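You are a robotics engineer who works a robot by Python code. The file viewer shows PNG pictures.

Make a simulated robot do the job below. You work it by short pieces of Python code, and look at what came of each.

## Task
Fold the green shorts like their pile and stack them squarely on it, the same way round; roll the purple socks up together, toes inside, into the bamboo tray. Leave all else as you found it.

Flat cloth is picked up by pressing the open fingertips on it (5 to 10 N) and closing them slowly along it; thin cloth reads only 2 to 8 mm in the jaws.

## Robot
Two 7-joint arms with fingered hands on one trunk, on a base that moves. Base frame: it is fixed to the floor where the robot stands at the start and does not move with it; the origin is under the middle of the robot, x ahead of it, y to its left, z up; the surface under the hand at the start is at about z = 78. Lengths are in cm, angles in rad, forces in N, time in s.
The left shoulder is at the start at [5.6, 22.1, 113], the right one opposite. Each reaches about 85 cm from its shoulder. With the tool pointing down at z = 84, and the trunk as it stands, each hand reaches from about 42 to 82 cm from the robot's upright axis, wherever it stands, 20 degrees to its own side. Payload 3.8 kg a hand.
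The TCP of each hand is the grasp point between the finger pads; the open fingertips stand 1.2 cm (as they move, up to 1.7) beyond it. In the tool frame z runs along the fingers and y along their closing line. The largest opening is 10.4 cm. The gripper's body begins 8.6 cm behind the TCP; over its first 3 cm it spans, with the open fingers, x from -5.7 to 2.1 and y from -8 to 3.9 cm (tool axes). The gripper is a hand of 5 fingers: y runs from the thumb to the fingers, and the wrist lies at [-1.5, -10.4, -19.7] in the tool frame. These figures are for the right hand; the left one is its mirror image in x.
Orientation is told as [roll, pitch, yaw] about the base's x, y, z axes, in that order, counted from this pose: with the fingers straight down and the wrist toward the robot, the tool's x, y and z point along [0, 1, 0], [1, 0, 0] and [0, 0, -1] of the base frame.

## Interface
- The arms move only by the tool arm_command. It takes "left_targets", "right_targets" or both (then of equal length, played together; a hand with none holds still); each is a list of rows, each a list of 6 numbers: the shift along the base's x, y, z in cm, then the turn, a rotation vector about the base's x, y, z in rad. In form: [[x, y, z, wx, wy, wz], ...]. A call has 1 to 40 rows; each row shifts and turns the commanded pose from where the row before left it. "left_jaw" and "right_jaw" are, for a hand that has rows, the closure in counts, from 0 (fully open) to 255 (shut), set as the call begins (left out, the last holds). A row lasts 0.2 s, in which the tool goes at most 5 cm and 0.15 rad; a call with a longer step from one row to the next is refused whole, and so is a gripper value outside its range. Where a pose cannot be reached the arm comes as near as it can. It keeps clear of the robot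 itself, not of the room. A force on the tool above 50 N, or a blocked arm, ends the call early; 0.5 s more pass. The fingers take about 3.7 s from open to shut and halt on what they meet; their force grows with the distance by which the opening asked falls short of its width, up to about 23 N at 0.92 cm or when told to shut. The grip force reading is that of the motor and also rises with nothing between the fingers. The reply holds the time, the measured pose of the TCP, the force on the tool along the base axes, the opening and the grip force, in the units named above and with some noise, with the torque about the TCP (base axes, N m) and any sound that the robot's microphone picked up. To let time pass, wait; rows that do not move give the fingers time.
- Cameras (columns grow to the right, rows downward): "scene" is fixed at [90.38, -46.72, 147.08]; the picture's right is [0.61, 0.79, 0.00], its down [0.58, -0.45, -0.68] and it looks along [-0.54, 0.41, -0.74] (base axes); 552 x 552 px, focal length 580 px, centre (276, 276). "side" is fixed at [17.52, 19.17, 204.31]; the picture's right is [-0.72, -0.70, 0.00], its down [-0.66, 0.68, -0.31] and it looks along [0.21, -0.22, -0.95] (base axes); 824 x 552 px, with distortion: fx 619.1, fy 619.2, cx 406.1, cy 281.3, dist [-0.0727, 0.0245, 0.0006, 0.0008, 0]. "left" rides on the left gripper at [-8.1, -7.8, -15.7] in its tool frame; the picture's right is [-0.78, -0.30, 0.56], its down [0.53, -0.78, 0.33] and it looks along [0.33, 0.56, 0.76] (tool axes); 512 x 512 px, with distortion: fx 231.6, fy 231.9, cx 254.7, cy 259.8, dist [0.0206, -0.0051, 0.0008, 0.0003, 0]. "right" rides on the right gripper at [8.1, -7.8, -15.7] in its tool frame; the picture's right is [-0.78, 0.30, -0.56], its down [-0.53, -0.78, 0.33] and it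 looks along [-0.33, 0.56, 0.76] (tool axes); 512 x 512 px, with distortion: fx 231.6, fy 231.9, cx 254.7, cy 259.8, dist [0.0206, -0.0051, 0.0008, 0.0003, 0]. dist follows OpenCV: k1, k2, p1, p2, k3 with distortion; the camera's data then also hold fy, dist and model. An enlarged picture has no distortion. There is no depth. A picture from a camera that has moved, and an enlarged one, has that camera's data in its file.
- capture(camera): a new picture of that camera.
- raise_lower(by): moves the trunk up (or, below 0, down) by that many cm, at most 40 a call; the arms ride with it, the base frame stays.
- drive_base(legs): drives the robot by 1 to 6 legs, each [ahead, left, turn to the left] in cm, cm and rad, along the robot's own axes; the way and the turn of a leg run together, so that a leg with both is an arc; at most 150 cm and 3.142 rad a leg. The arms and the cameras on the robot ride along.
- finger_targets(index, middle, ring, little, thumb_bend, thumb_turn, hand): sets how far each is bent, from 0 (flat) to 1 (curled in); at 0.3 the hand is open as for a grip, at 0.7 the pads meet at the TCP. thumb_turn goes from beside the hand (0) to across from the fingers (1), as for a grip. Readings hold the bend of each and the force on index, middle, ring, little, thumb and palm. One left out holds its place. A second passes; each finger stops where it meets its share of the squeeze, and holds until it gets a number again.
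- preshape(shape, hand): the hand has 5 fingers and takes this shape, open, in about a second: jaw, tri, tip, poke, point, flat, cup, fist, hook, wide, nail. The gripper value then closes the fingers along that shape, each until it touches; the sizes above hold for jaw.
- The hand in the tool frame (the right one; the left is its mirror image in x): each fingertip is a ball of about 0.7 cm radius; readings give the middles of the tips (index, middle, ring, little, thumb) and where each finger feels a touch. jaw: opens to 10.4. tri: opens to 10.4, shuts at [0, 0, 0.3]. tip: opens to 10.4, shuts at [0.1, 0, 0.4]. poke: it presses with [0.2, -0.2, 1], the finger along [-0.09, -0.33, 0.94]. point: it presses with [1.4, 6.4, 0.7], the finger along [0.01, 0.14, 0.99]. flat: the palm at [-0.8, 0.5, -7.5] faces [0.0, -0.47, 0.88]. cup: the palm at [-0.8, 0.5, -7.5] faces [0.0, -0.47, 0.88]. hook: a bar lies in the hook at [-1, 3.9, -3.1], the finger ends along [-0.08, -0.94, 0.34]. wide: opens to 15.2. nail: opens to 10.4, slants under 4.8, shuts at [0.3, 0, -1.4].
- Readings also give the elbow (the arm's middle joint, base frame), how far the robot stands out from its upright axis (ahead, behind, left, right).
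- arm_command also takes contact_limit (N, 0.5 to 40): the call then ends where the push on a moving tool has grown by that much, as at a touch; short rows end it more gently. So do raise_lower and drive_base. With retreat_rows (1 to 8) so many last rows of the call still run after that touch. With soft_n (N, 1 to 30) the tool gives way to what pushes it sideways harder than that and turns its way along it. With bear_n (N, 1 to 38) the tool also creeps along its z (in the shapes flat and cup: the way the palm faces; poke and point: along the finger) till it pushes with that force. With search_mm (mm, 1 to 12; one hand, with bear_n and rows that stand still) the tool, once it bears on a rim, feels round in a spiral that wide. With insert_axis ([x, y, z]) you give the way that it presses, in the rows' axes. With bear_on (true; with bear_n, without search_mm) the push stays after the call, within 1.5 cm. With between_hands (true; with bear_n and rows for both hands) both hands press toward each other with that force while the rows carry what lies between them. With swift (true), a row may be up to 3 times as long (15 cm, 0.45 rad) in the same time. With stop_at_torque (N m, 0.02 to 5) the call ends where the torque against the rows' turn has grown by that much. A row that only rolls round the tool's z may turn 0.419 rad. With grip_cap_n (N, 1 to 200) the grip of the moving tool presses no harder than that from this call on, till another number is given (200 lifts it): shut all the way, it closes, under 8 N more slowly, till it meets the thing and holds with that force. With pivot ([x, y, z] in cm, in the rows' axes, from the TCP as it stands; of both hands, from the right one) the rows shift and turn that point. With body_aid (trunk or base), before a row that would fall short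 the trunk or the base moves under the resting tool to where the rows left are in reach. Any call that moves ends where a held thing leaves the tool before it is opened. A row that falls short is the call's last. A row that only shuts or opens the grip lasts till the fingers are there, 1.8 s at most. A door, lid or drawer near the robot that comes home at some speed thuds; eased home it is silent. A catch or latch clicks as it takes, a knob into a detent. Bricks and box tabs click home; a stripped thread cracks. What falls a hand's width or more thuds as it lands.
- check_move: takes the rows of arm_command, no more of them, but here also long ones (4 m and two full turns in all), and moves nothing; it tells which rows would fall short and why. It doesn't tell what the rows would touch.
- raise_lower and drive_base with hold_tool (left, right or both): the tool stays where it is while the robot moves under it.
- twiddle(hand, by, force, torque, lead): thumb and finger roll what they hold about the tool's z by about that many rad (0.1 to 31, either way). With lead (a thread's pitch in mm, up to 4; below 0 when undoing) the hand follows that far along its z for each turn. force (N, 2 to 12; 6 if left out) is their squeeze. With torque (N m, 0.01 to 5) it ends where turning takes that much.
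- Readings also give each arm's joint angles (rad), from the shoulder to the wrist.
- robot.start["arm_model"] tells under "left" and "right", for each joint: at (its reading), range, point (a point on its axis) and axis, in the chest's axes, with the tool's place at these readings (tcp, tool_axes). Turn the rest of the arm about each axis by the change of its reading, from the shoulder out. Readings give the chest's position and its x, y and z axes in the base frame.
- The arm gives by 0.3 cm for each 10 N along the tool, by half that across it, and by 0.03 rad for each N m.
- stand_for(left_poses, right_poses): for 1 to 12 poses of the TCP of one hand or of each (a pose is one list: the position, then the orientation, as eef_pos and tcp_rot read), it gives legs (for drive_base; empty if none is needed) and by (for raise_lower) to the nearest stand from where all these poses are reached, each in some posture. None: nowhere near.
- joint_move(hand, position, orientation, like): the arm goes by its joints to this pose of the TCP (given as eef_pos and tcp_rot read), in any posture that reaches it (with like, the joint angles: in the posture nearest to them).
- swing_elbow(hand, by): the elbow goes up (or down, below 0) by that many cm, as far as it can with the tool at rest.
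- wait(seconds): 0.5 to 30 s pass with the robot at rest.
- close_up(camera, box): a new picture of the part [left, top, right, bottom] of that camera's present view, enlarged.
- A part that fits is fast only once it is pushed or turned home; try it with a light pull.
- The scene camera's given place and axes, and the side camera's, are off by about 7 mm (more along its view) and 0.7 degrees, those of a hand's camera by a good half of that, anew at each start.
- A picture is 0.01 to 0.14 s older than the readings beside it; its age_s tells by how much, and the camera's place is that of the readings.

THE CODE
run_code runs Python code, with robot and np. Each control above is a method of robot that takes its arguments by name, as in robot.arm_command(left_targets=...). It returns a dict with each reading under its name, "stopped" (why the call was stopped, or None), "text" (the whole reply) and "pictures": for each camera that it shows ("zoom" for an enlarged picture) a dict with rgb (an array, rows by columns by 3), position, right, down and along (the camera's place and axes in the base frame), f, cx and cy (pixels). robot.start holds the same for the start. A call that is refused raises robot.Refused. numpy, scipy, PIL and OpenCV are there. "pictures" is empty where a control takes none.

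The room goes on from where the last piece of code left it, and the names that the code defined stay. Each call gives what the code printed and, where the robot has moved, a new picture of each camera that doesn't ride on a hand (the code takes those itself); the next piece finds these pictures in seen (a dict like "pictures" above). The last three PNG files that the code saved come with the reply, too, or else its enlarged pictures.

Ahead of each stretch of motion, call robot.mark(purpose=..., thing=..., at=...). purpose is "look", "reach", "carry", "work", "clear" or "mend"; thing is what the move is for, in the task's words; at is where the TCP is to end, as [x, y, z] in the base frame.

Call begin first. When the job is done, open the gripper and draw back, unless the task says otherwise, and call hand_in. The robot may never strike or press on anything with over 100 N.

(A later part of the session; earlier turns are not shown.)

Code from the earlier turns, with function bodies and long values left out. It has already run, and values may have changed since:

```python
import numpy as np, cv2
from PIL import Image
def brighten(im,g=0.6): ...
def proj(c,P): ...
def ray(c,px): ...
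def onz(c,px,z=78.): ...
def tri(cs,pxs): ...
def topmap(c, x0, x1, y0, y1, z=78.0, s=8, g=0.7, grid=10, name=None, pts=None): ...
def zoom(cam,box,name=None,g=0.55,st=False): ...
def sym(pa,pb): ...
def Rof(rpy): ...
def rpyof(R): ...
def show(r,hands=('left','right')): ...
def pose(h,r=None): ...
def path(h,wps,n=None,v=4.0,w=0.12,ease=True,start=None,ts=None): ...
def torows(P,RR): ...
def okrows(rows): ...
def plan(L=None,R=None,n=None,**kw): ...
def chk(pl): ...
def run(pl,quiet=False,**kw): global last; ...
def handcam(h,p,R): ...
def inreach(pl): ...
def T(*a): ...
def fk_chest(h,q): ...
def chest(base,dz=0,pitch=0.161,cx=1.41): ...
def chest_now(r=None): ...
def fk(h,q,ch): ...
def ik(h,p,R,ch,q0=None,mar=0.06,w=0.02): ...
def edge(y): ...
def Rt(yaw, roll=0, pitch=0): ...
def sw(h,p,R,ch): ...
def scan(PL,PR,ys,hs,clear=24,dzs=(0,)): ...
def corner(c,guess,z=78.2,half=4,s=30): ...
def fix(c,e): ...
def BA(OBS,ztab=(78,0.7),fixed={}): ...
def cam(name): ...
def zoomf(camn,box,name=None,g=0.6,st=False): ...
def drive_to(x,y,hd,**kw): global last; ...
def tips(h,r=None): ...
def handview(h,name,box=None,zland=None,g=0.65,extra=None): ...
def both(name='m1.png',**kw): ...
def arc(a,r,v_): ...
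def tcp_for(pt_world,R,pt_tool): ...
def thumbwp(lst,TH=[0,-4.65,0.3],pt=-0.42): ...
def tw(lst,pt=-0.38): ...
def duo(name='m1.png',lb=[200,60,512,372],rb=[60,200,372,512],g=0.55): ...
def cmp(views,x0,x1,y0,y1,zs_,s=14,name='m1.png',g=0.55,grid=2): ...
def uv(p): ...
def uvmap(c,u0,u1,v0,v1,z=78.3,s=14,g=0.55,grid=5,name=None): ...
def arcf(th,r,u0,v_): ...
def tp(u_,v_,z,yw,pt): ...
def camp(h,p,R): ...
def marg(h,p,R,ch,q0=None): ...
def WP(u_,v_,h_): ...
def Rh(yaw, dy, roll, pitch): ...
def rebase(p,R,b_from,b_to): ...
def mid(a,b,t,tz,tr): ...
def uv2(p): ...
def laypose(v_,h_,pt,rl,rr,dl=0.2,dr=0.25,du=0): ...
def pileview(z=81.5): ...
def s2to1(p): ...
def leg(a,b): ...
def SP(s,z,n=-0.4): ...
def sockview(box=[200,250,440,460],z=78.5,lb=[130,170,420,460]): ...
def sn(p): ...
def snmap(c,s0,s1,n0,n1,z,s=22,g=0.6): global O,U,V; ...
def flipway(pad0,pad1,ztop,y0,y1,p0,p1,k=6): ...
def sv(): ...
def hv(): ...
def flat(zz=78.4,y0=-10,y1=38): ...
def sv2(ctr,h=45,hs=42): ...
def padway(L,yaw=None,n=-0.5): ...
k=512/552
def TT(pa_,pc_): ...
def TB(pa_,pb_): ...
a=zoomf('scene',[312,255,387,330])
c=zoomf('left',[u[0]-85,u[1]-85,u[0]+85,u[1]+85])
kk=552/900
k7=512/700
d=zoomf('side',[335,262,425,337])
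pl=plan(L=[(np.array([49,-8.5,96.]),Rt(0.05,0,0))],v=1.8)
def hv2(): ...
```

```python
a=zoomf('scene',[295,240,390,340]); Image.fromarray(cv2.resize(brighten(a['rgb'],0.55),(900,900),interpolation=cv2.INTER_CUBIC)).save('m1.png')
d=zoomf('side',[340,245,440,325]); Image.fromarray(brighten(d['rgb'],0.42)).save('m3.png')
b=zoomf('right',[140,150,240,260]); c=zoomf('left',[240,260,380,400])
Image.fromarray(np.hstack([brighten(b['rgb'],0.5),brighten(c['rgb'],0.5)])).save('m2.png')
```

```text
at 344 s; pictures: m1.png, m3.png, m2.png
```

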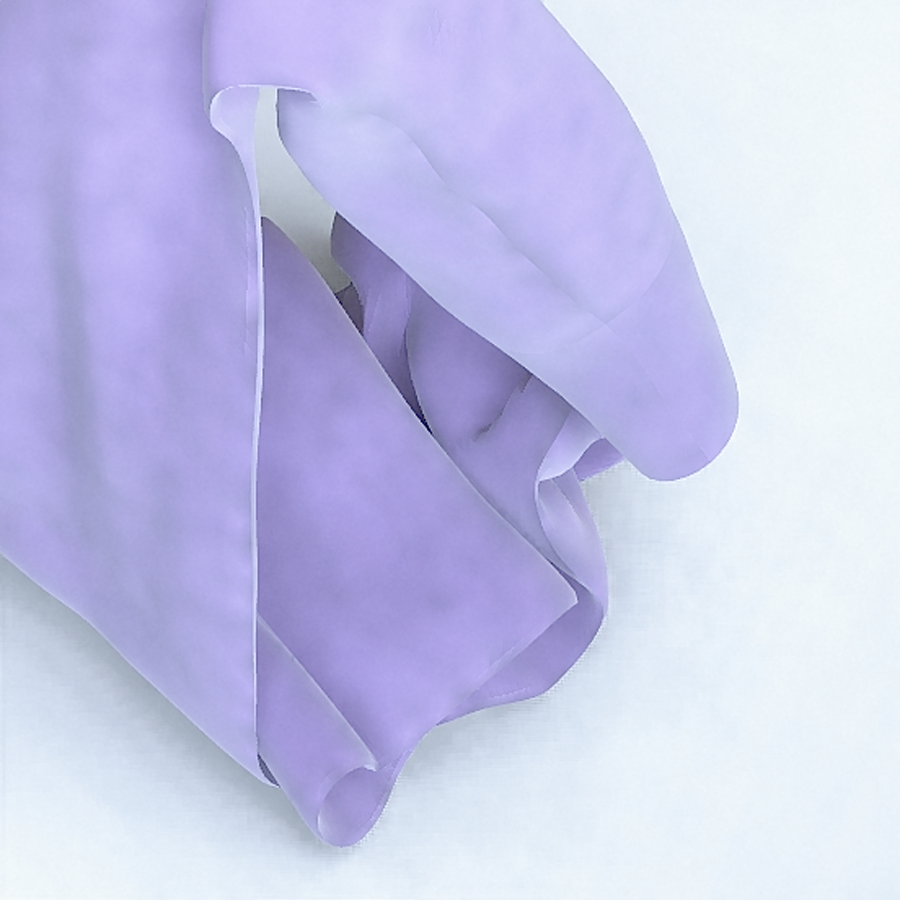

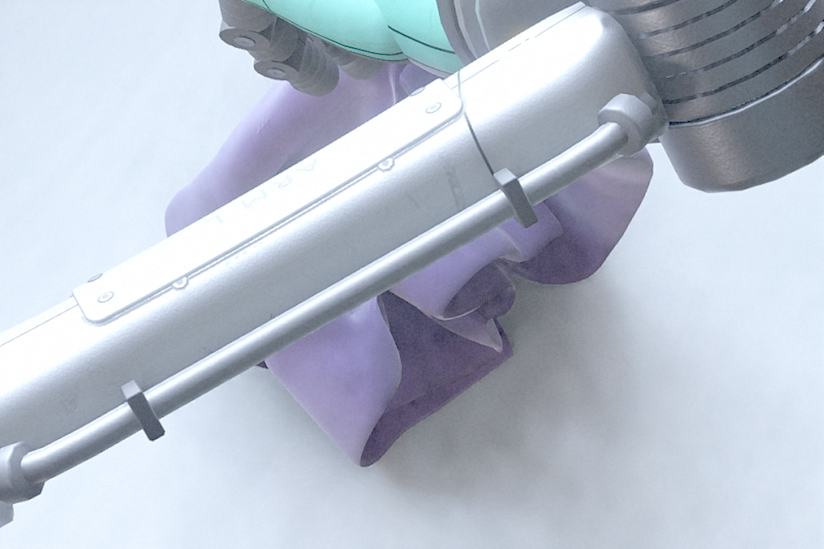

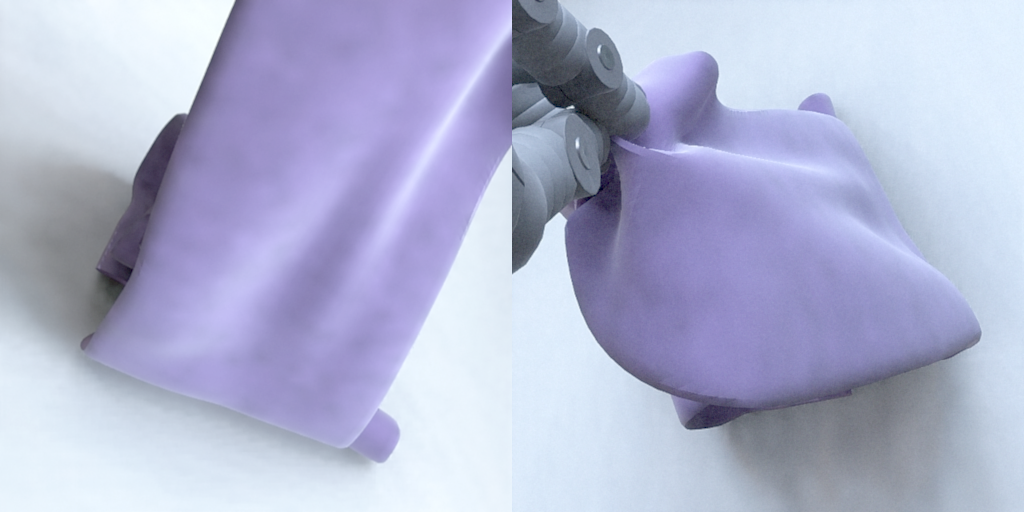

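```python
robot.mark(purpose='mend',thing='purple socks: the pair came apart, draw the held sock free',at=[48.5,14,104.5])
pl=plan(L=[(np.array([48.8,-1,97.5]),Rt(0.05,0,0)),(np.array([48.6,7,100.5]),Rt(0.05,0,0)),(np.array([48.5,14,104.5]),Rt(0.05,0,-0.1))],v=2.0)
if inreach(pl):
    r=run(pl)
    a=zoomf('scene',[290,90,520,350]); Image.fromarray(brighten(a['rgb'],0.7)).save('m1.png')
    d=zoomf('side',[290,230,460,380]); Image.fromarray(topmap(d,34,62,-18,20,z=78.8,s=22,grid=2,g=0.5)).save('m3.png')
    b=zoomf('right',[20,20,280,280]); c=cam('left')
    Image.fromarray(np.hstack([brighten(b['rgb'],0.6),brighten(c['rgb'],0.6)])).save('m2.png')
```

```text
t 348.0 stopped None base [2.49, 10.82, -0.333]
left pos [48.47, 14.04, 104.56] rot [0.0, -0.103, 0.052] F [0.0, 0.0, 0.3] w 0.0 gf 22.9 ff [0.1, 0.1, 0.0, 0.0, 0.1, 0.0]
   q [1.963, 1.051, -1.403, 2.419, 1.168, -1.831, 1.627] elbow [38.61, 47.19, 117.18]
at 349 s; pictures: scene, side, m1.png, m3.png, m2.png
```

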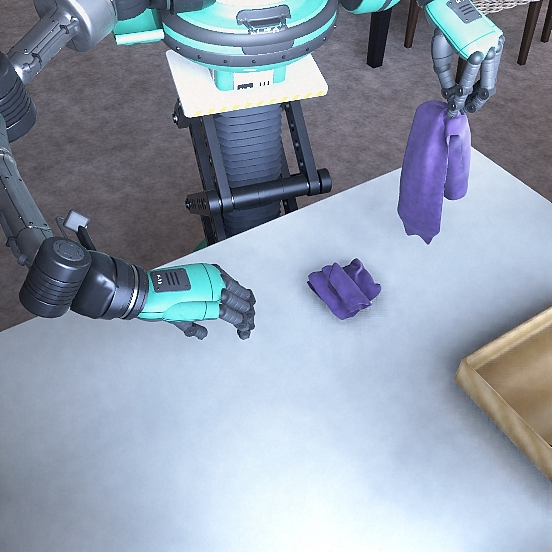

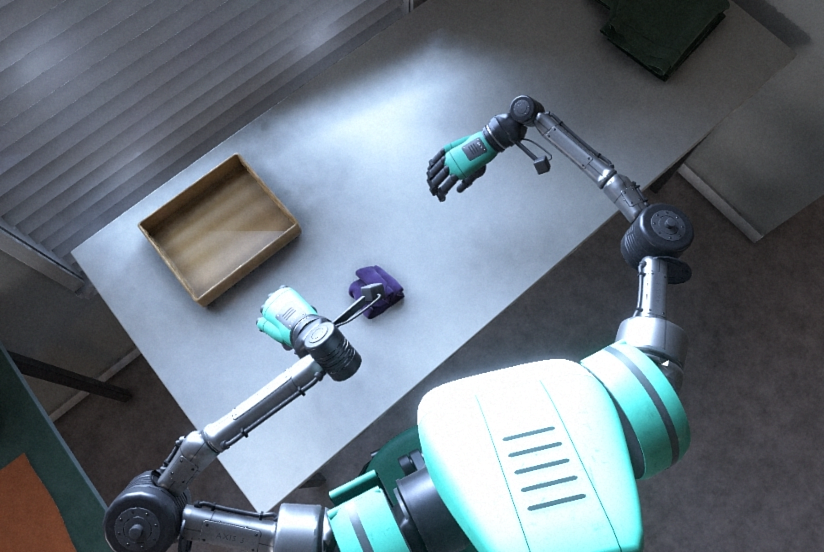

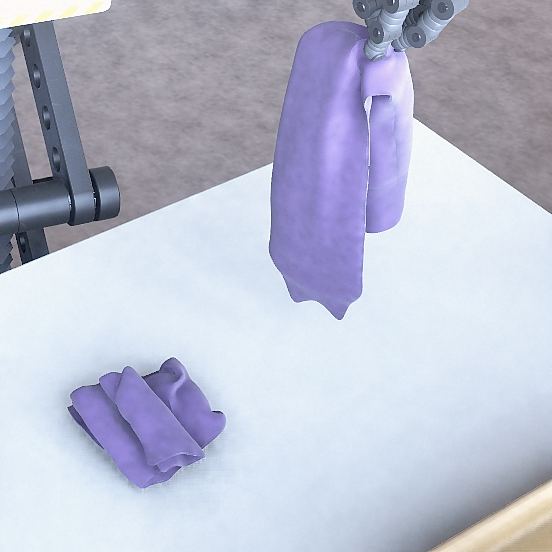

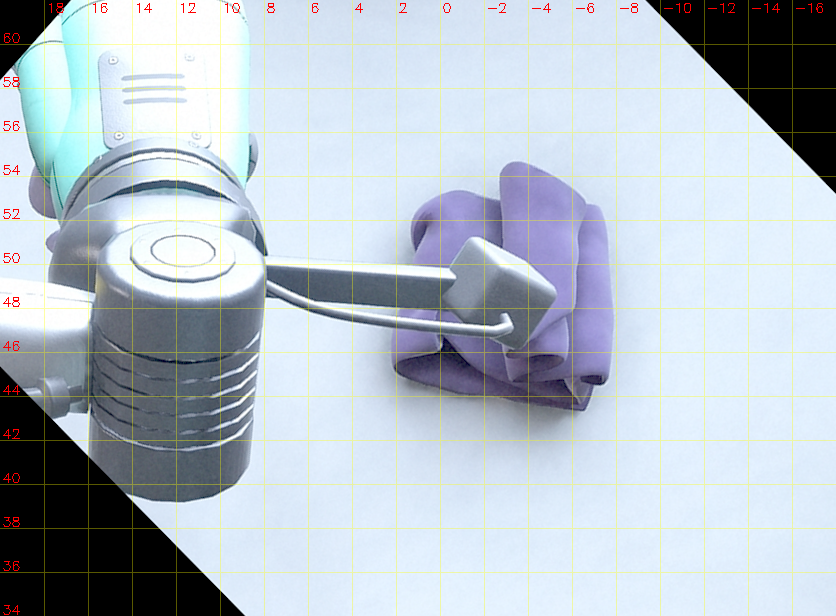

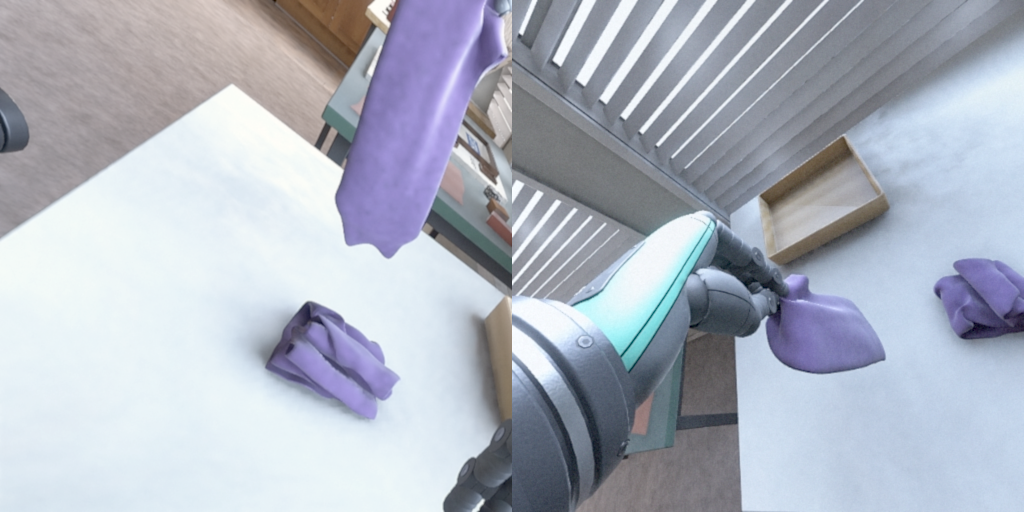

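```python
ZA=zoomf('scene',[302,248,388,334]); 
Rf=cam('right'); u=proj(Rf,np.array([48.5,-3,79.5])); ZB=zoomf('right',[u[0]-42,u[1]-42,u[0]+42,u[1]+42])
Lf=cam('left'); u=proj(Lf,np.array([48.5,-3,79.5])); print(u); ZC=zoomf('left',[412,248,512,348])
ZD=zoomf('side',[335,255,425,330])
Image.fromarray(np.hstack([cv2.resize(brighten(ZA['rgb'],0.6),(700,700),interpolation=cv2.INTER_CUBIC),cv2.resize(brighten(ZB['rgb'],0.55),(700,700),interpolation=cv2.INTER_CUBIC)])).save('m1.png')
Image.fromarray(np.hstack([cv2.resize(brighten(ZC['rgb'],0.5),(549,549),interpolation=cv2.INTER_CUBIC),brighten(ZD['rgb'],0.45)])).save('m2.png')
```

```text
[471.45434457 298.20191599]
at 351 s; pictures: m1.png, m2.png
```

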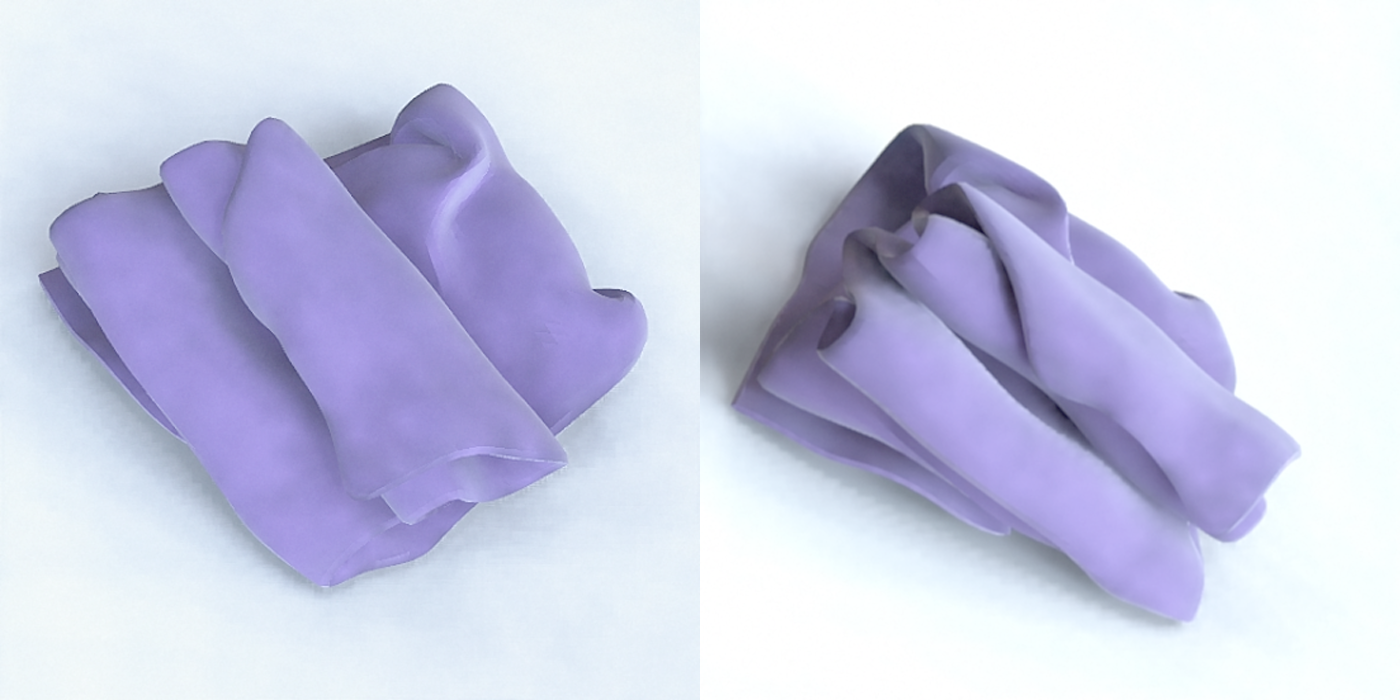

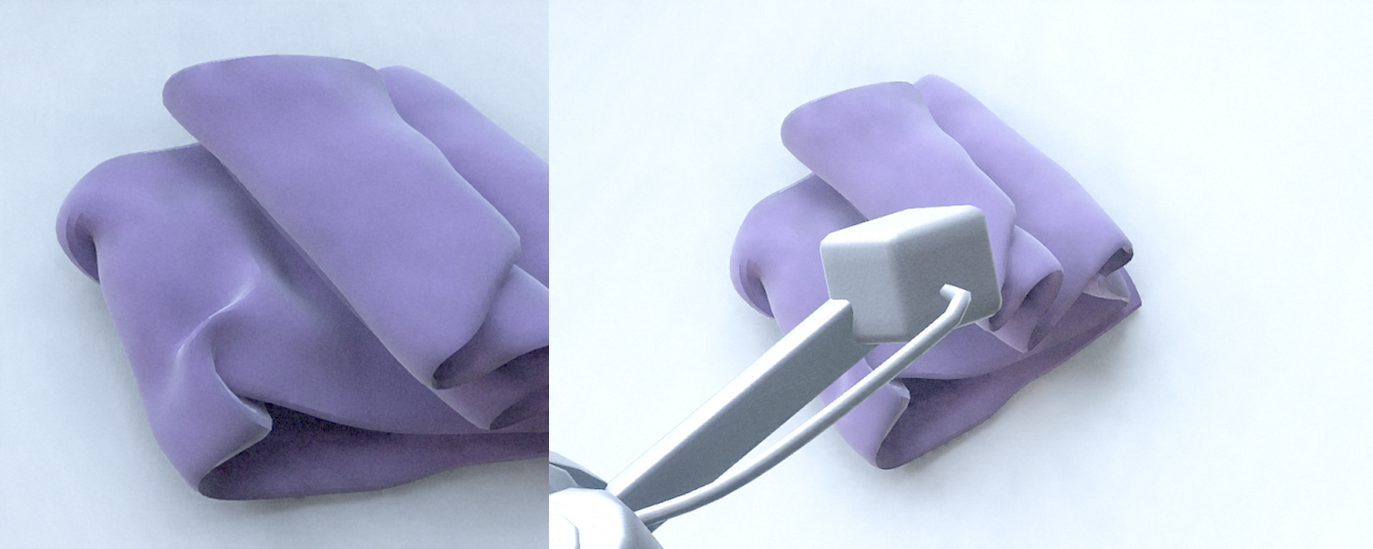

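```python
ka=552/700; kb=512/700
def TAB(a_,b_): return T(ZA,(a_[0]*ka,a_[1]*ka),ZB,((b_[0]-700)*kb,b_[1]*kb))
print('far nose',TAB((566,462),(1300,452)))
print('near nose',TAB((270,120),(958,185)))
print('far front',TAB((365,495),(1232,541)))
print('near front',TAB((228,250),(1030,365)))
print('front fold far',TAB((328,585),(1190,622)))
print('cuff near',TAB((40,275),(733,403)))
# hanging toe of the held sock
a=zoomf('scene',[385,190,455,260]); Rf=cam('right'); b=zoomf('right',[170,100,250,180])
Image.fromarray(np.hstack([brighten(a['rgb'],0.7),cv2.resize(brighten(b['rgb'],0.6),(552,552))])).save('m1.png'); HA,HB=a,b
Rq=Rt(0.2,0,0)
pl=plan(R=[(np.array([50,-12,88.]),Rt(0.6,0,-0.1)),(np.array([50,-4.5,85.]),Rq),(np.array([50,-4.5,80.]),Rq),(np.array([50,-12,91.]),Rq),(np.array([50,-20,80.]),Rq)],v=6,w=0.25)
print(robot.check_move(**pl)['text'][:400])
```

```text
far nose (array([54.2, -2.7, 79.7]), [[0.0, -2.0], [0.0, 2.0]])
near nose (array([45.5, -2.7, 81.6]), [[0.0, -3.0], [0.0, 3.0]])
far front (array([52.5, -6.2, 79.5]), [[-1.0, 2.0], [-0.0, -1.0]])
near front (array([47.4, -5.4, 80.9]), [[-3.0, 10.0], [-1.0, -10.0]])
front fold far (array([52.6, -7. , 77.6]), [[1.0, -2.0], [-0.0, 2.0]])
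cuff near (array([43.3, -6.4, 77.7]), [[1.0, -3.0], [0.0, 4.0]])
every row is in reach
right fingertips at the last pose, as now bent (base frame): [[52.1, -19.0, 79.7], [52.5, -20.6, 79.7], [52.9, -22.3, 80.0], [53.4, -23.7, 81.4], [47.6, -20.5, 79.8]]
at 351 s; pictures: scene, side, m1.png
```

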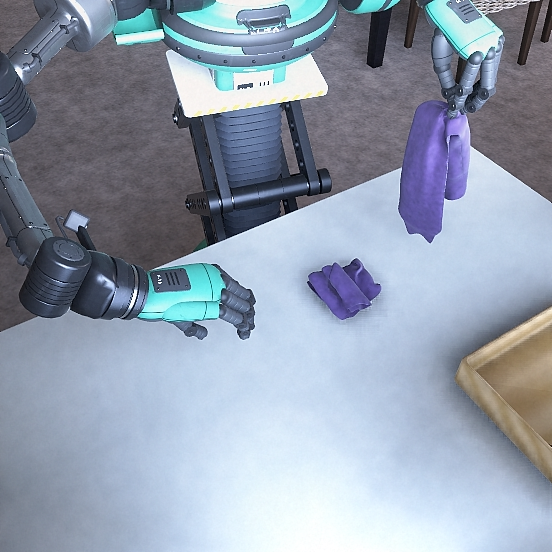

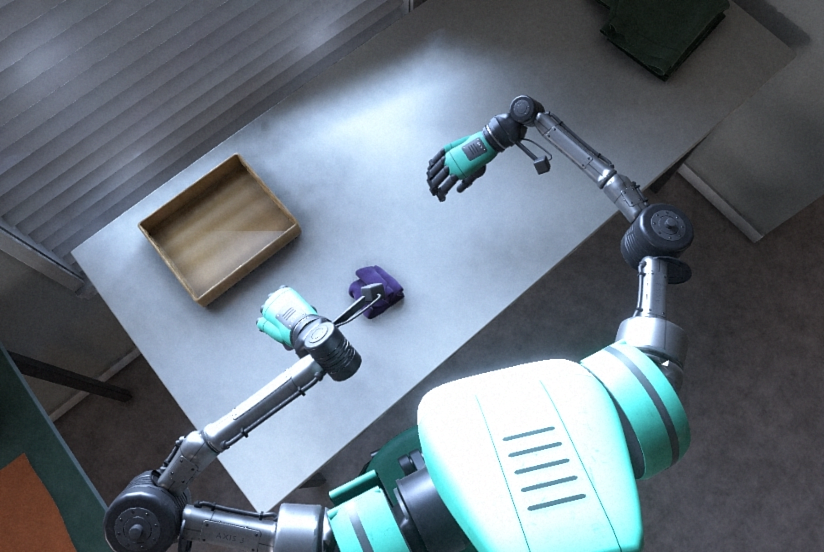

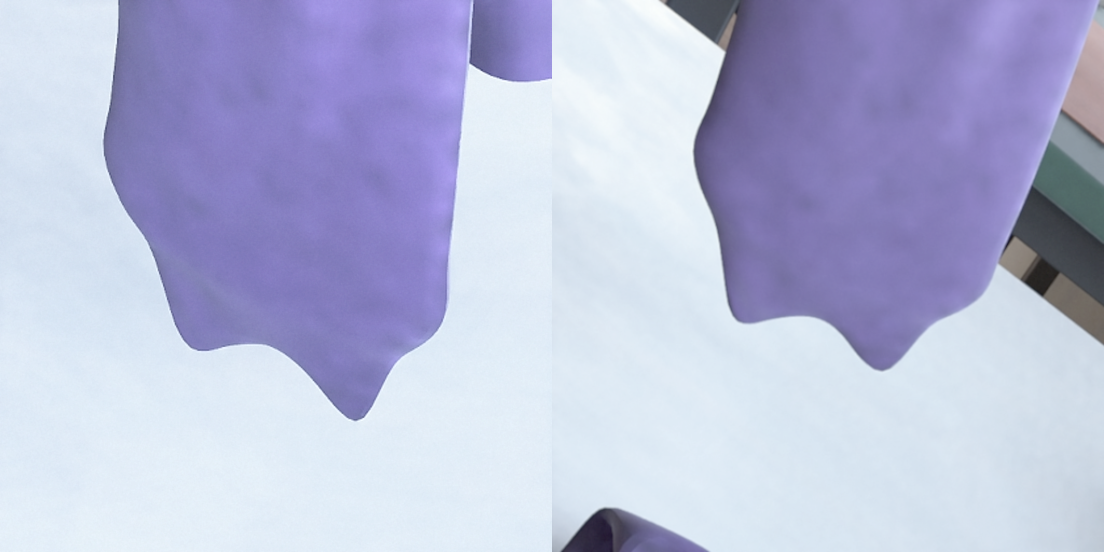

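```python
Rq=Rt(0.15,0,0); pq=np.array([50.0,-4.1,80.6])
robot.mark(purpose='mend',thing='purple sock on the table: take its toe end',at=[float(x) for x in pq])
pl=plan(R=[(np.array([50,-11,87.5]),Rt(0.55,0,-0.08)),(pq+[0,0,4.0],Rq),(pq+[0,0,0.3],Rq)],v=3,w=0.13)
if inreach(pl):
    r=run(pl,right_jaw=195)
    r=robot.arm_command(right_targets=[[0.]*6]*5,bear_n=4); last=r; show(r,['right']); print(np.round(tips('right'),1))
    a=zoomf('scene',[295,235,395,335]); b=zoomf('right',[150,170,380,400])
    Image.fromarray(np.hstack([brighten(a['rgb'],0.7),cv2.resize(brighten(b['rgb'],0.55),(552,552))])).save('m1.png')
```

```text
t 353.9 stopped None base [2.49, 10.82, -0.333]
right pos [49.98, -4.03, 80.91] rot [0.002, 0.004, 0.152] F [-0.1, 0.0, 0.0] w 2.49 gf 0.1 ff [0.0, 0.0, 0.1, 0.0, 0.0, 0.1]
   q [1.599, 0.565, -1.782, 1.887, 0.785, -0.977, 1.117] elbow [20.91, -32.7, 108.81]
t 355.5 stopped None base [2.49, 10.82, -0.333]
right pos [49.93, -4.08, 80.13] rot [0.002, 0.004, 0.152] F [0.3, 0.0, 1.7] w 2.37 gf 0.1 ff [0.0, 0.0, 0.0, 0.0, 0.1, 0.0]
   q [1.583, 0.564, -1.787, 1.876, 0.77, -0.967, 1.119] elbow [20.91, -32.7, 108.4]
[[51.8 -3.2 79.8]
 [51.9 -4.9 79.7]
 [52.4 -6.5 80.1]
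 [52.7 -8.  81.4]
 [48.  -4.3 79.8]]
at 356 s; pictures: scene, side, m1.png
```

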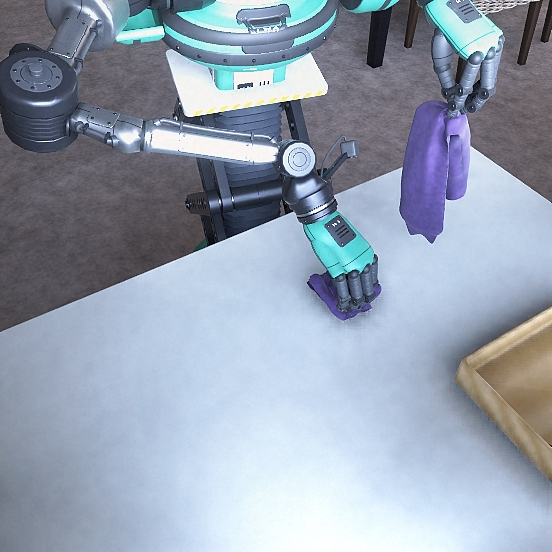

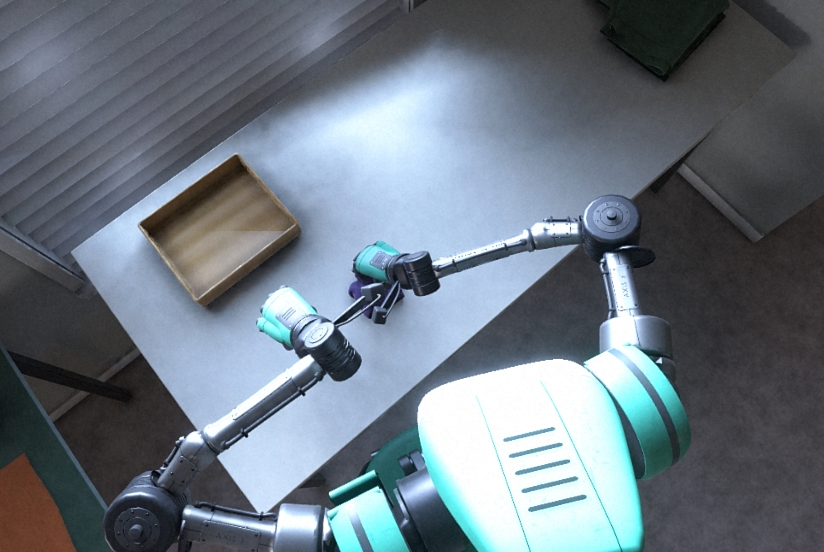

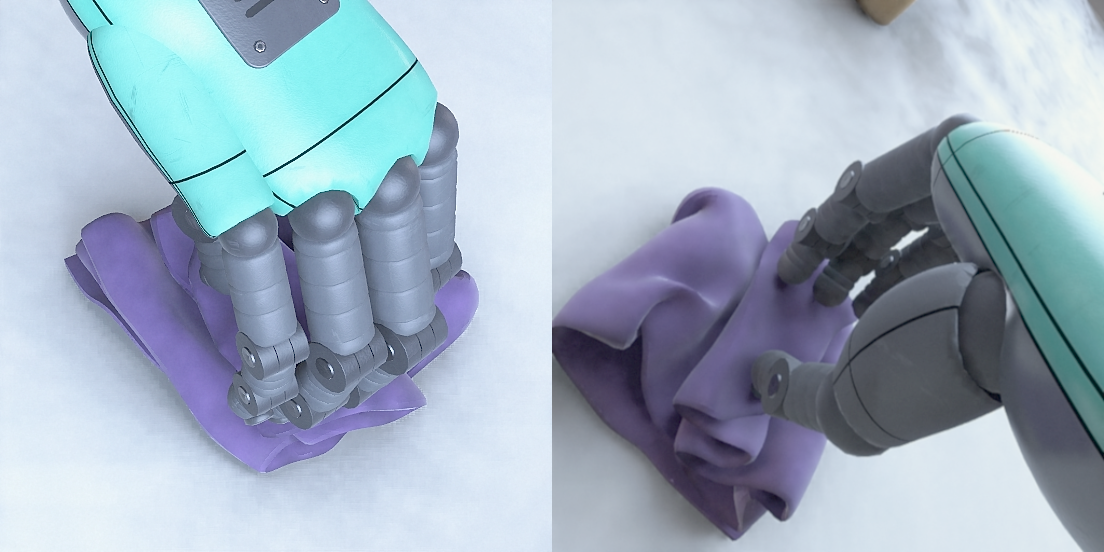

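```python
r=robot.arm_command(right_targets=[[0.]*6]*3,bear_n=5); last=r
r=robot.arm_command(right_targets=[[0.]*6]*7,bear_n=5,right_jaw=255); last=r; show(r,['right'])
p,R_=pose('right')
robot.mark(purpose='mend',thing='purple sock: draw its toe out onto bare table',at=[50,-18.5,79.8])
pl=plan(R=[(p+[0,-0.5,4.0],R_),(np.array([50,-9,89.]),R_)],v=1.8)
if inreach(pl):
    r=run(pl)
    a=zoomf('scene',[265,215,395,345]); b=zoomf('right',[150,170,400,420]); c=zoomf('left',[380,230,512,362])
    Image.fromarray(np.hstack([brighten(a['rgb'],0.7),cv2.resize(brighten(b['rgb'],0.55),(552,552))])).save('m1.png')
    Image.fromarray(brighten(c['rgb'],0.55)).save('m2.png')
```

```text
t 359.5 stopped None base [2.49, 10.82, -0.333]
right pos [50.02, -4.02, 79.51] rot [0.002, 0.0, 0.152] F [0.4, -0.2, 5.1] w 0.33 gf 22.8 ff [0.0, 0.0, 0.1, 0.1, 0.0, 0.0]
   q [1.569, 0.559, -1.791, 1.866, 0.749, -0.958, 1.126] elbow [20.91, -32.5, 107.99]
t 361.7 stopped None base [2.49, 10.82, -0.333]
right pos [49.91, -9.03, 88.73] rot [0.004, 0.003, 0.151] F [0.0, 0.0, -0.3] w 0.31 gf 23.3 ff [0.1, 0.0, 0.0, 0.0, 0.0, 0.1]
   q [1.733, 0.731, -1.698, 1.967, 1.019, -1.012, 0.927] elbow [17.39, -35.92, 112.52]
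at 362 s; pictures: scene, side, m1.png, m2.png
```

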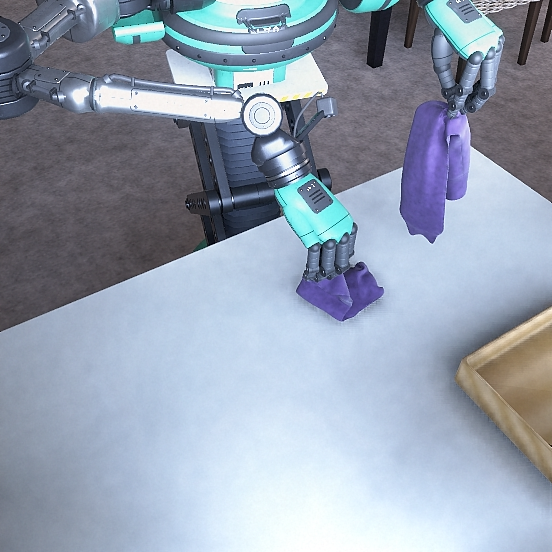

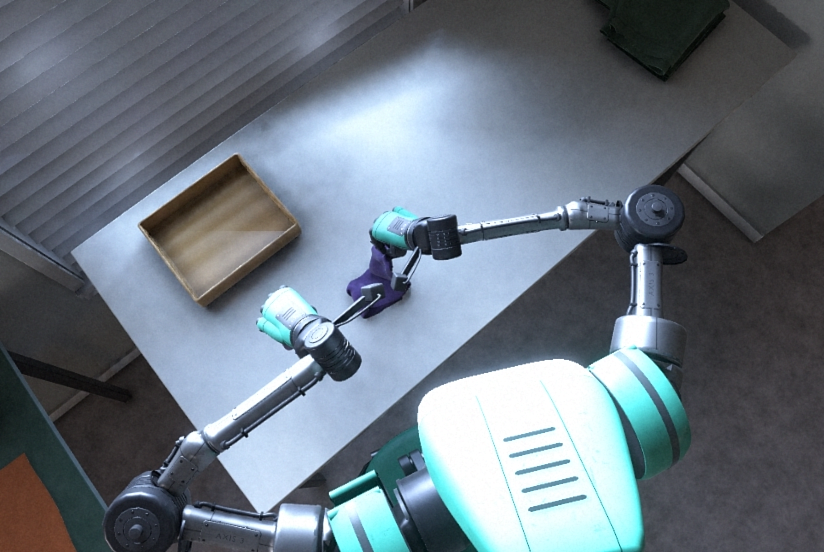

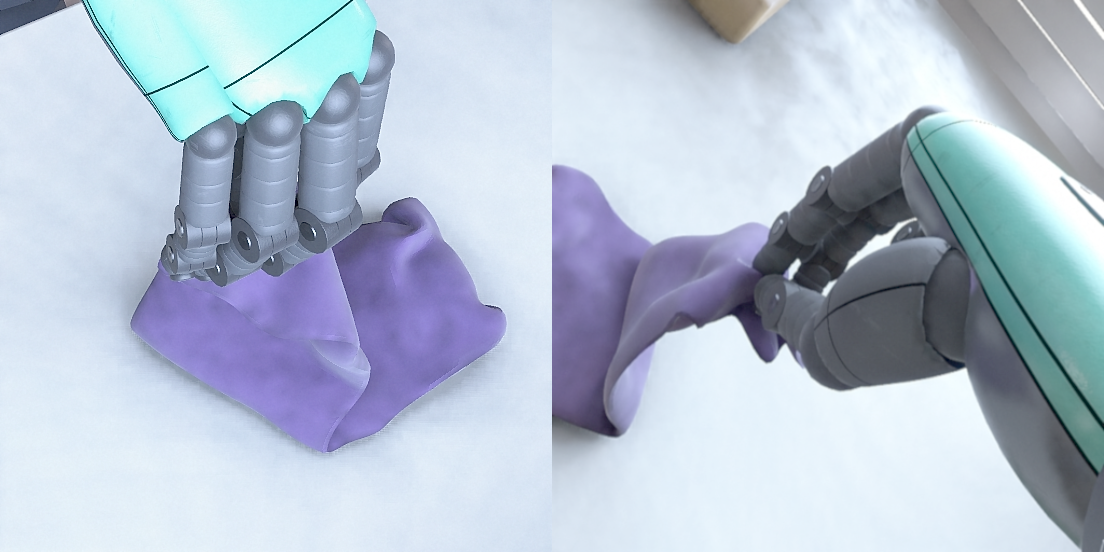

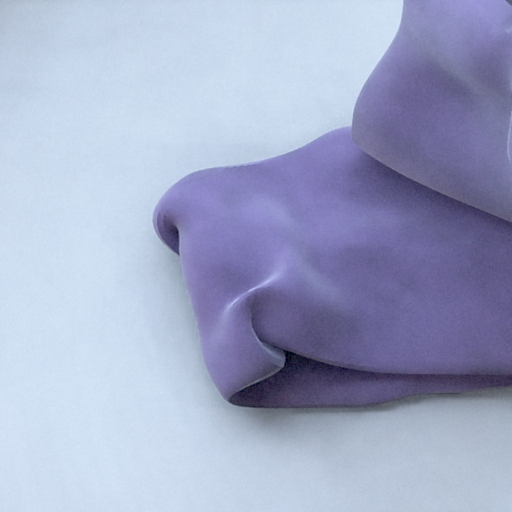

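```python
p,R_=pose('right')
pl=plan(R=[(np.array([50,-15,88.]),R_),(np.array([50,-21,84.5]),R_)],v=2.0)
def bv():
    Sc=cam('scene'); u=proj(Sc,pose('right')[0]+[0,3,-3]); a=zoomf('scene',[u[0]-60,u[1]-55,u[0]+70,u[1]+75]); b=zoomf('right',[150,170,400,420]); 
    d=zoomf('side',[330,190,490,330]); Lf=cam('left'); u=proj(Lf,pose('right')[0]+[0,0,-2]); print(u)
    Image.fromarray(np.hstack([brighten(a['rgb'],0.7),cv2.resize(brighten(b['rgb'],0.55),(552,552))])).save('m1.png')
    Image.fromarray(topmap(d,38,60,-28,5,z=78.2,s=24,grid=2,g=0.5)).save('m2.png'); return a,b,d
if inreach(pl):
    r=run(pl); ZA,ZB,ZD=bv()
```

```text
t 364.6 stopped None base [2.49, 10.82, -0.333]
right pos [50.04, -21.11, 84.49] rot [0.0, -0.002, 0.15] F [0.1, 0.0, -0.3] w 0.31 gf 23.1 ff [0.0, 0.1, 0.0, 0.0, 0.0, 0.0]
   q [1.665, 0.963, -1.738, 1.859, 1.114, -0.796, 0.599] elbow [11.3, -39.08, 111.11]
[671.02482232 194.04269387]
at 365 s; pictures: scene, side, m1.png, m2.png
```

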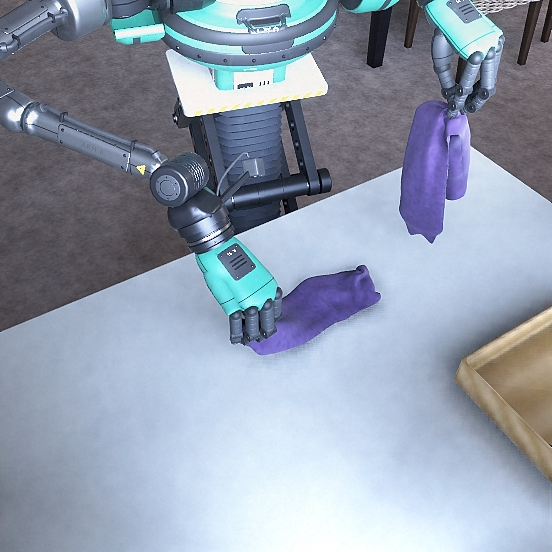

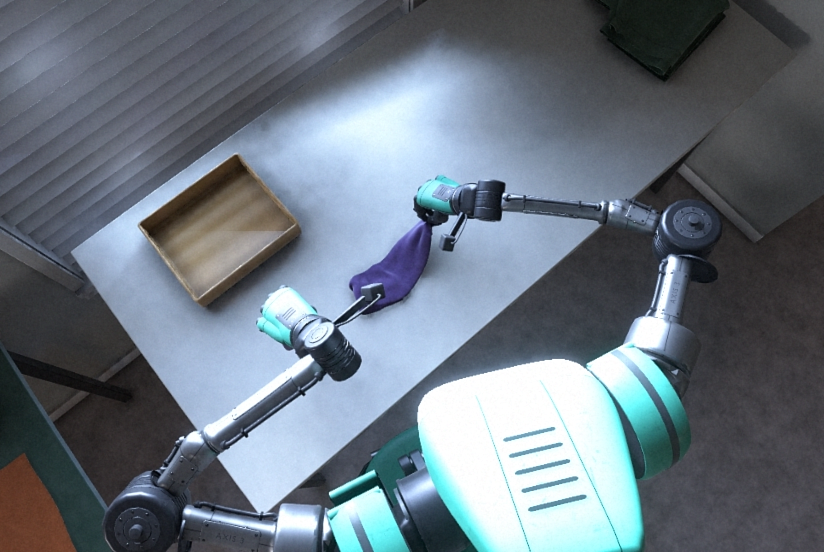

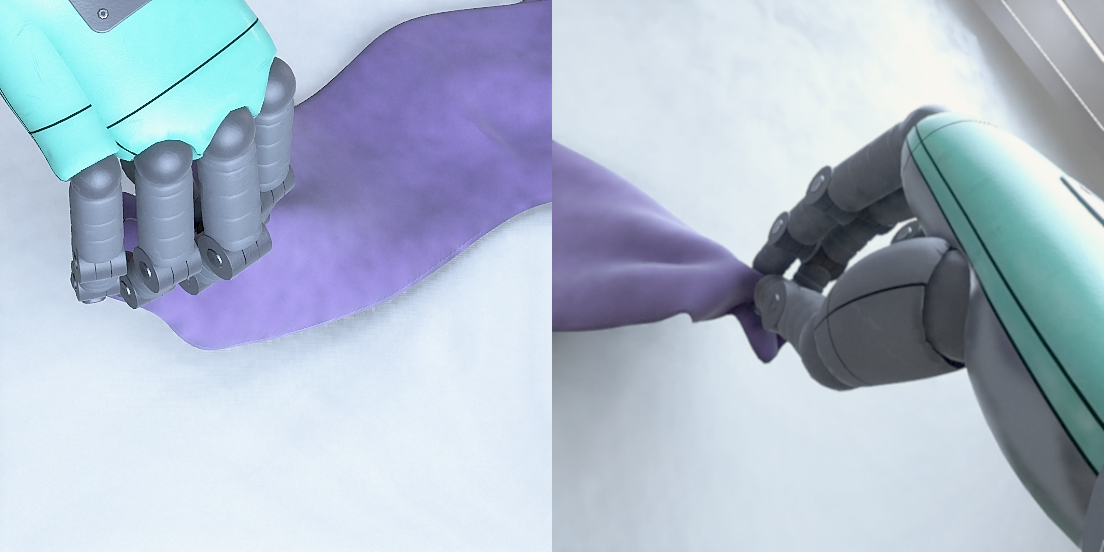

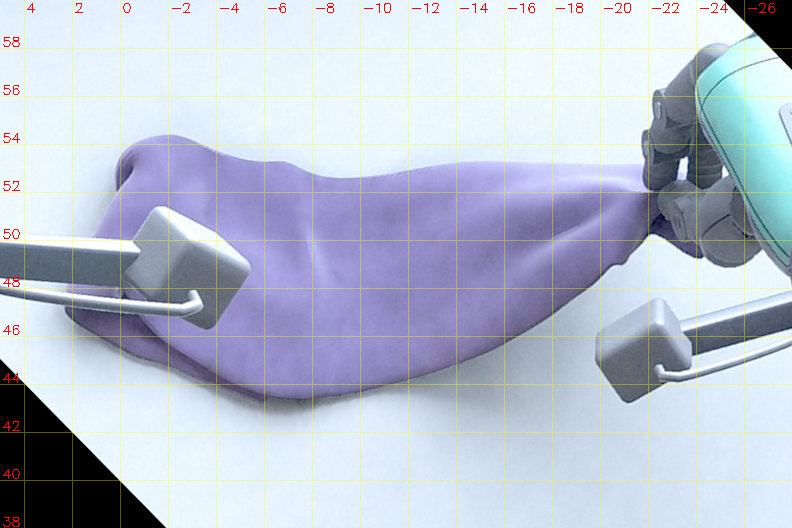

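```python
p,R_=pose('right')
pl=plan(R=[(np.array([50,-22.0,79.5]),R_)],v=1.6)
if inreach(pl):
    r=run(pl)
    robot.mark(purpose='clear',thing='purple sock',at=[51,-42,90.])
    p,R_=pose('right')
    pl=plan(R=[(p+[0,0,0.1],R_)],n=6,ease=False); r=run(pl,right_jaw=150,quiet=True); print(r['stopped'],r['right_grip_width'])
    pl=plan(R=[(p+[0,-0.5,3.5],R_),(np.array([50.5,-31,88.]),Rt(0.6,0,-0.12)),(np.array([51,-42,90.]),Rt(1.05,0,-0.25))],v=3.5,w=0.13)
    if inreach(pl):
        r=run(pl)
        ZA=zoomf('scene',[200,270,330,400]); Rf=cam('right'); u=proj(Rf,np.array([50,-18,78.])); print(u); ZB=zoomf('right',[u[0]-65,u[1]-65,u[0]+65,u[1]+65])
        ZD=zoomf('side',[330,190,490,330])
        Image.fromarray(np.hstack([brighten(ZA['rgb'],0.7),cv2.resize(brighten(ZB['rgb'],0.55),(552,552))])).save('m1.png')
        Image.fromarray(topmap(ZD,38,60,-28,5,z=78.0,s=24,grid=2,g=0.5)).save('m2.png')
```

```text
t 366.1 stopped None base [2.49, 10.82, -0.333]
right pos [49.94, -21.92, 79.5] rot [-0.002, -0.002, 0.152] F [0.2, 0.0, -0.2] w 0.31 gf 23.3 ff [0.0, 0.1, 0.0, 0.0, 0.0, 0.0]
   q [1.593, 0.941, -1.792, 1.792, 1.031, -0.693, 0.623] elbow [11.7, -38.78, 109.6]
None 4.22
t 371.4 stopped None base [2.49, 10.82, -0.333]
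right pos [50.97, -41.7, 90.0] rot [0.003, -0.246, 1.037] F [0.1, -0.1, -0.1] w 4.22 gf 0.1 ff [0.1, 0.0, 0.0, 0.1, 0.0, 0.1]
   q [1.587, 0.593, -1.375, 0.284, 2.313, -1.607, -1.705] elbow [20.41, -33.31, 109.8]
[163.26031908 194.59365228]
at 372 s; pictures: scene, side, m1.png, m2.png
```

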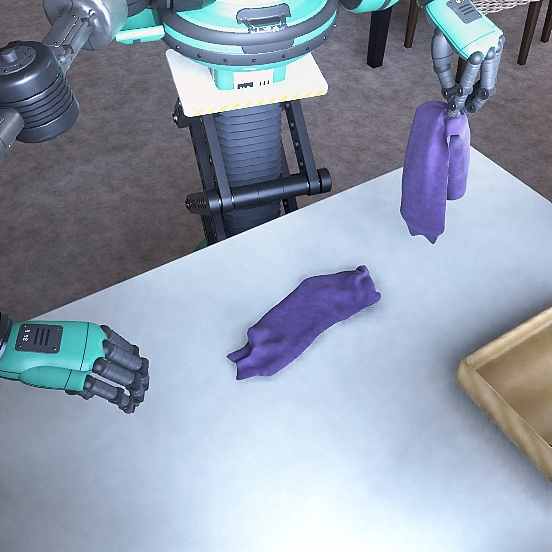

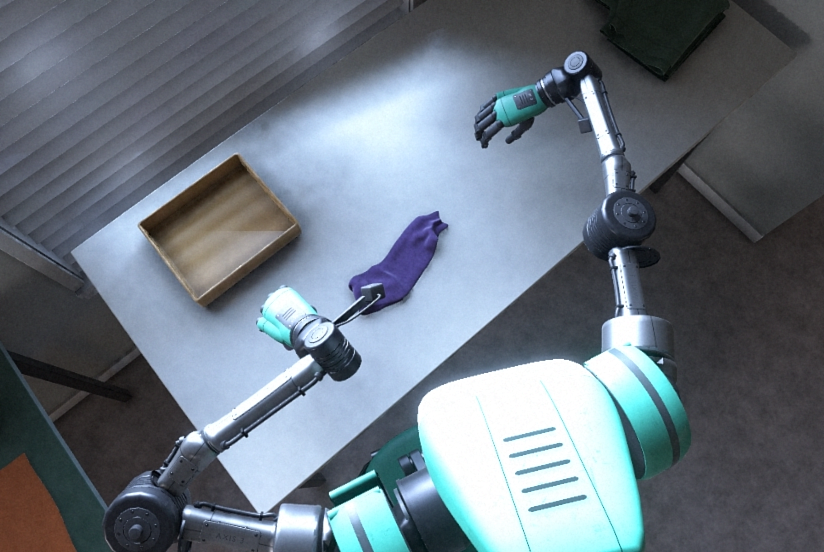

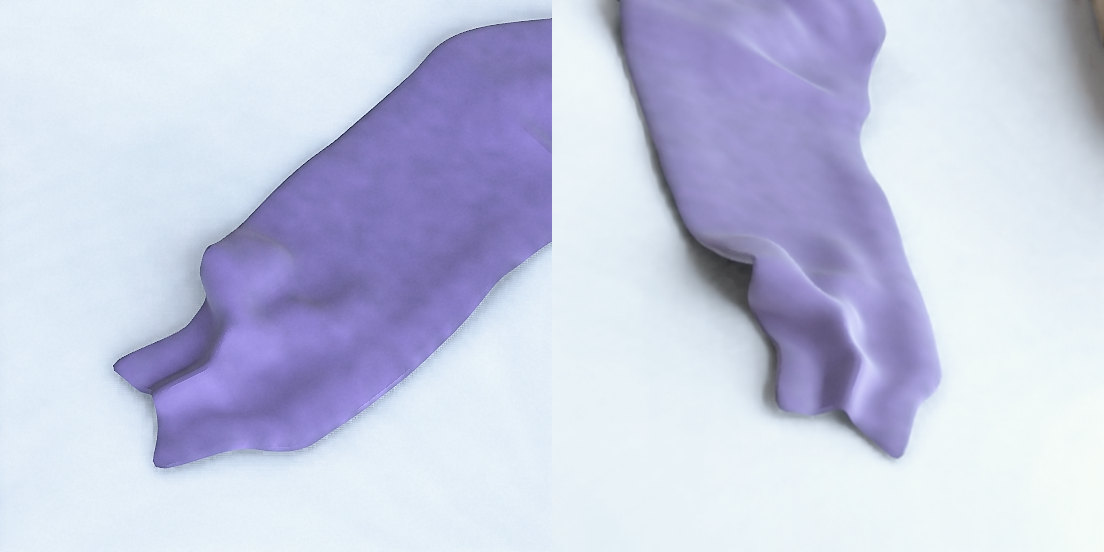

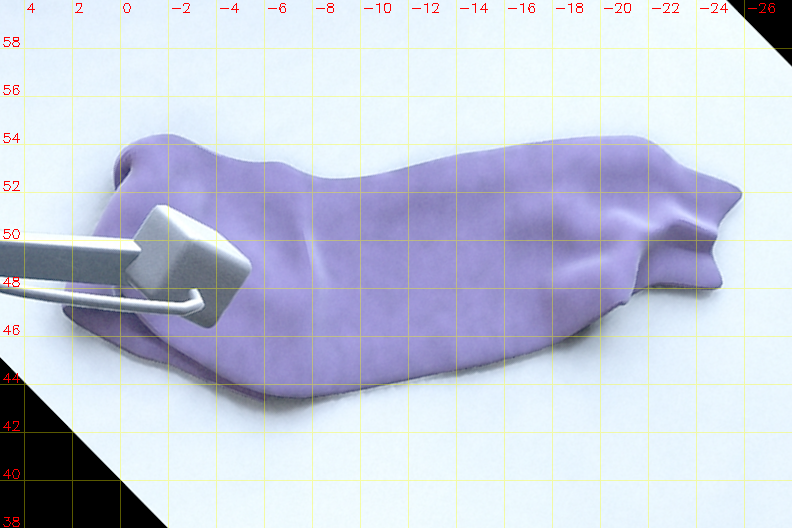

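```python
print('earlier',T(HA,(197,350),HB,(190*k,322*k)),T(HA,(357,420),HB,(330*k,370*k)),T(HA,(262,344),HB,(250*k,316*k)))
HA2=zoomf('scene',[385,190,455,260]); Rf=cam('right'); u=proj(Rf,np.array([49,11,84.])); print(u); HB2=zoomf('right',[u[0]-32,u[1]-32,u[0]+32,u[1]+32])
Image.fromarray(np.hstack([brighten(HA2['rgb'],0.7),cv2.resize(brighten(HB2['rgb'],0.6),(552,552))])).save('m1.png'); print(pose('left')[0])
for wp in ([(np.array([49,-10,103.5]),Rt(0.1,0,-0.1)),(np.array([49.5,-23,101.]),Rt(0.15,0,-0.1)),(np.array([48,-3,81.]),Rt(0.15,0,0))],):
    print(robot.check_move(**plan(L=wp,v=5,w=0.2))['text'][:400])
```

```text
earlier (array([47.6, 11.7, 81.3]), [[-0.0, -4.0], [0.0, 3.0]]) (array([51.7, 11.9, 82.2]), [[-0.0, -4.0], [0.0, 3.0]]) (array([49. , 12. , 82.3]), [[-0.0, -4.0], [0.0, 3.0]])
[155.07817145  63.65993993]
[ 48.49  14.04 104.51]
every row is in reach
left fingertips at the last pose, as now bent (base frame): [[48.5, -3.7, 80.6], [48.7, -1.8, 80.7], [47.7, -0.3, 81.0], [47.7, 1.2, 82.3], [48.1, -2.7, 81.0]]
at 372 s; pictures: scene, side, m1.png
```

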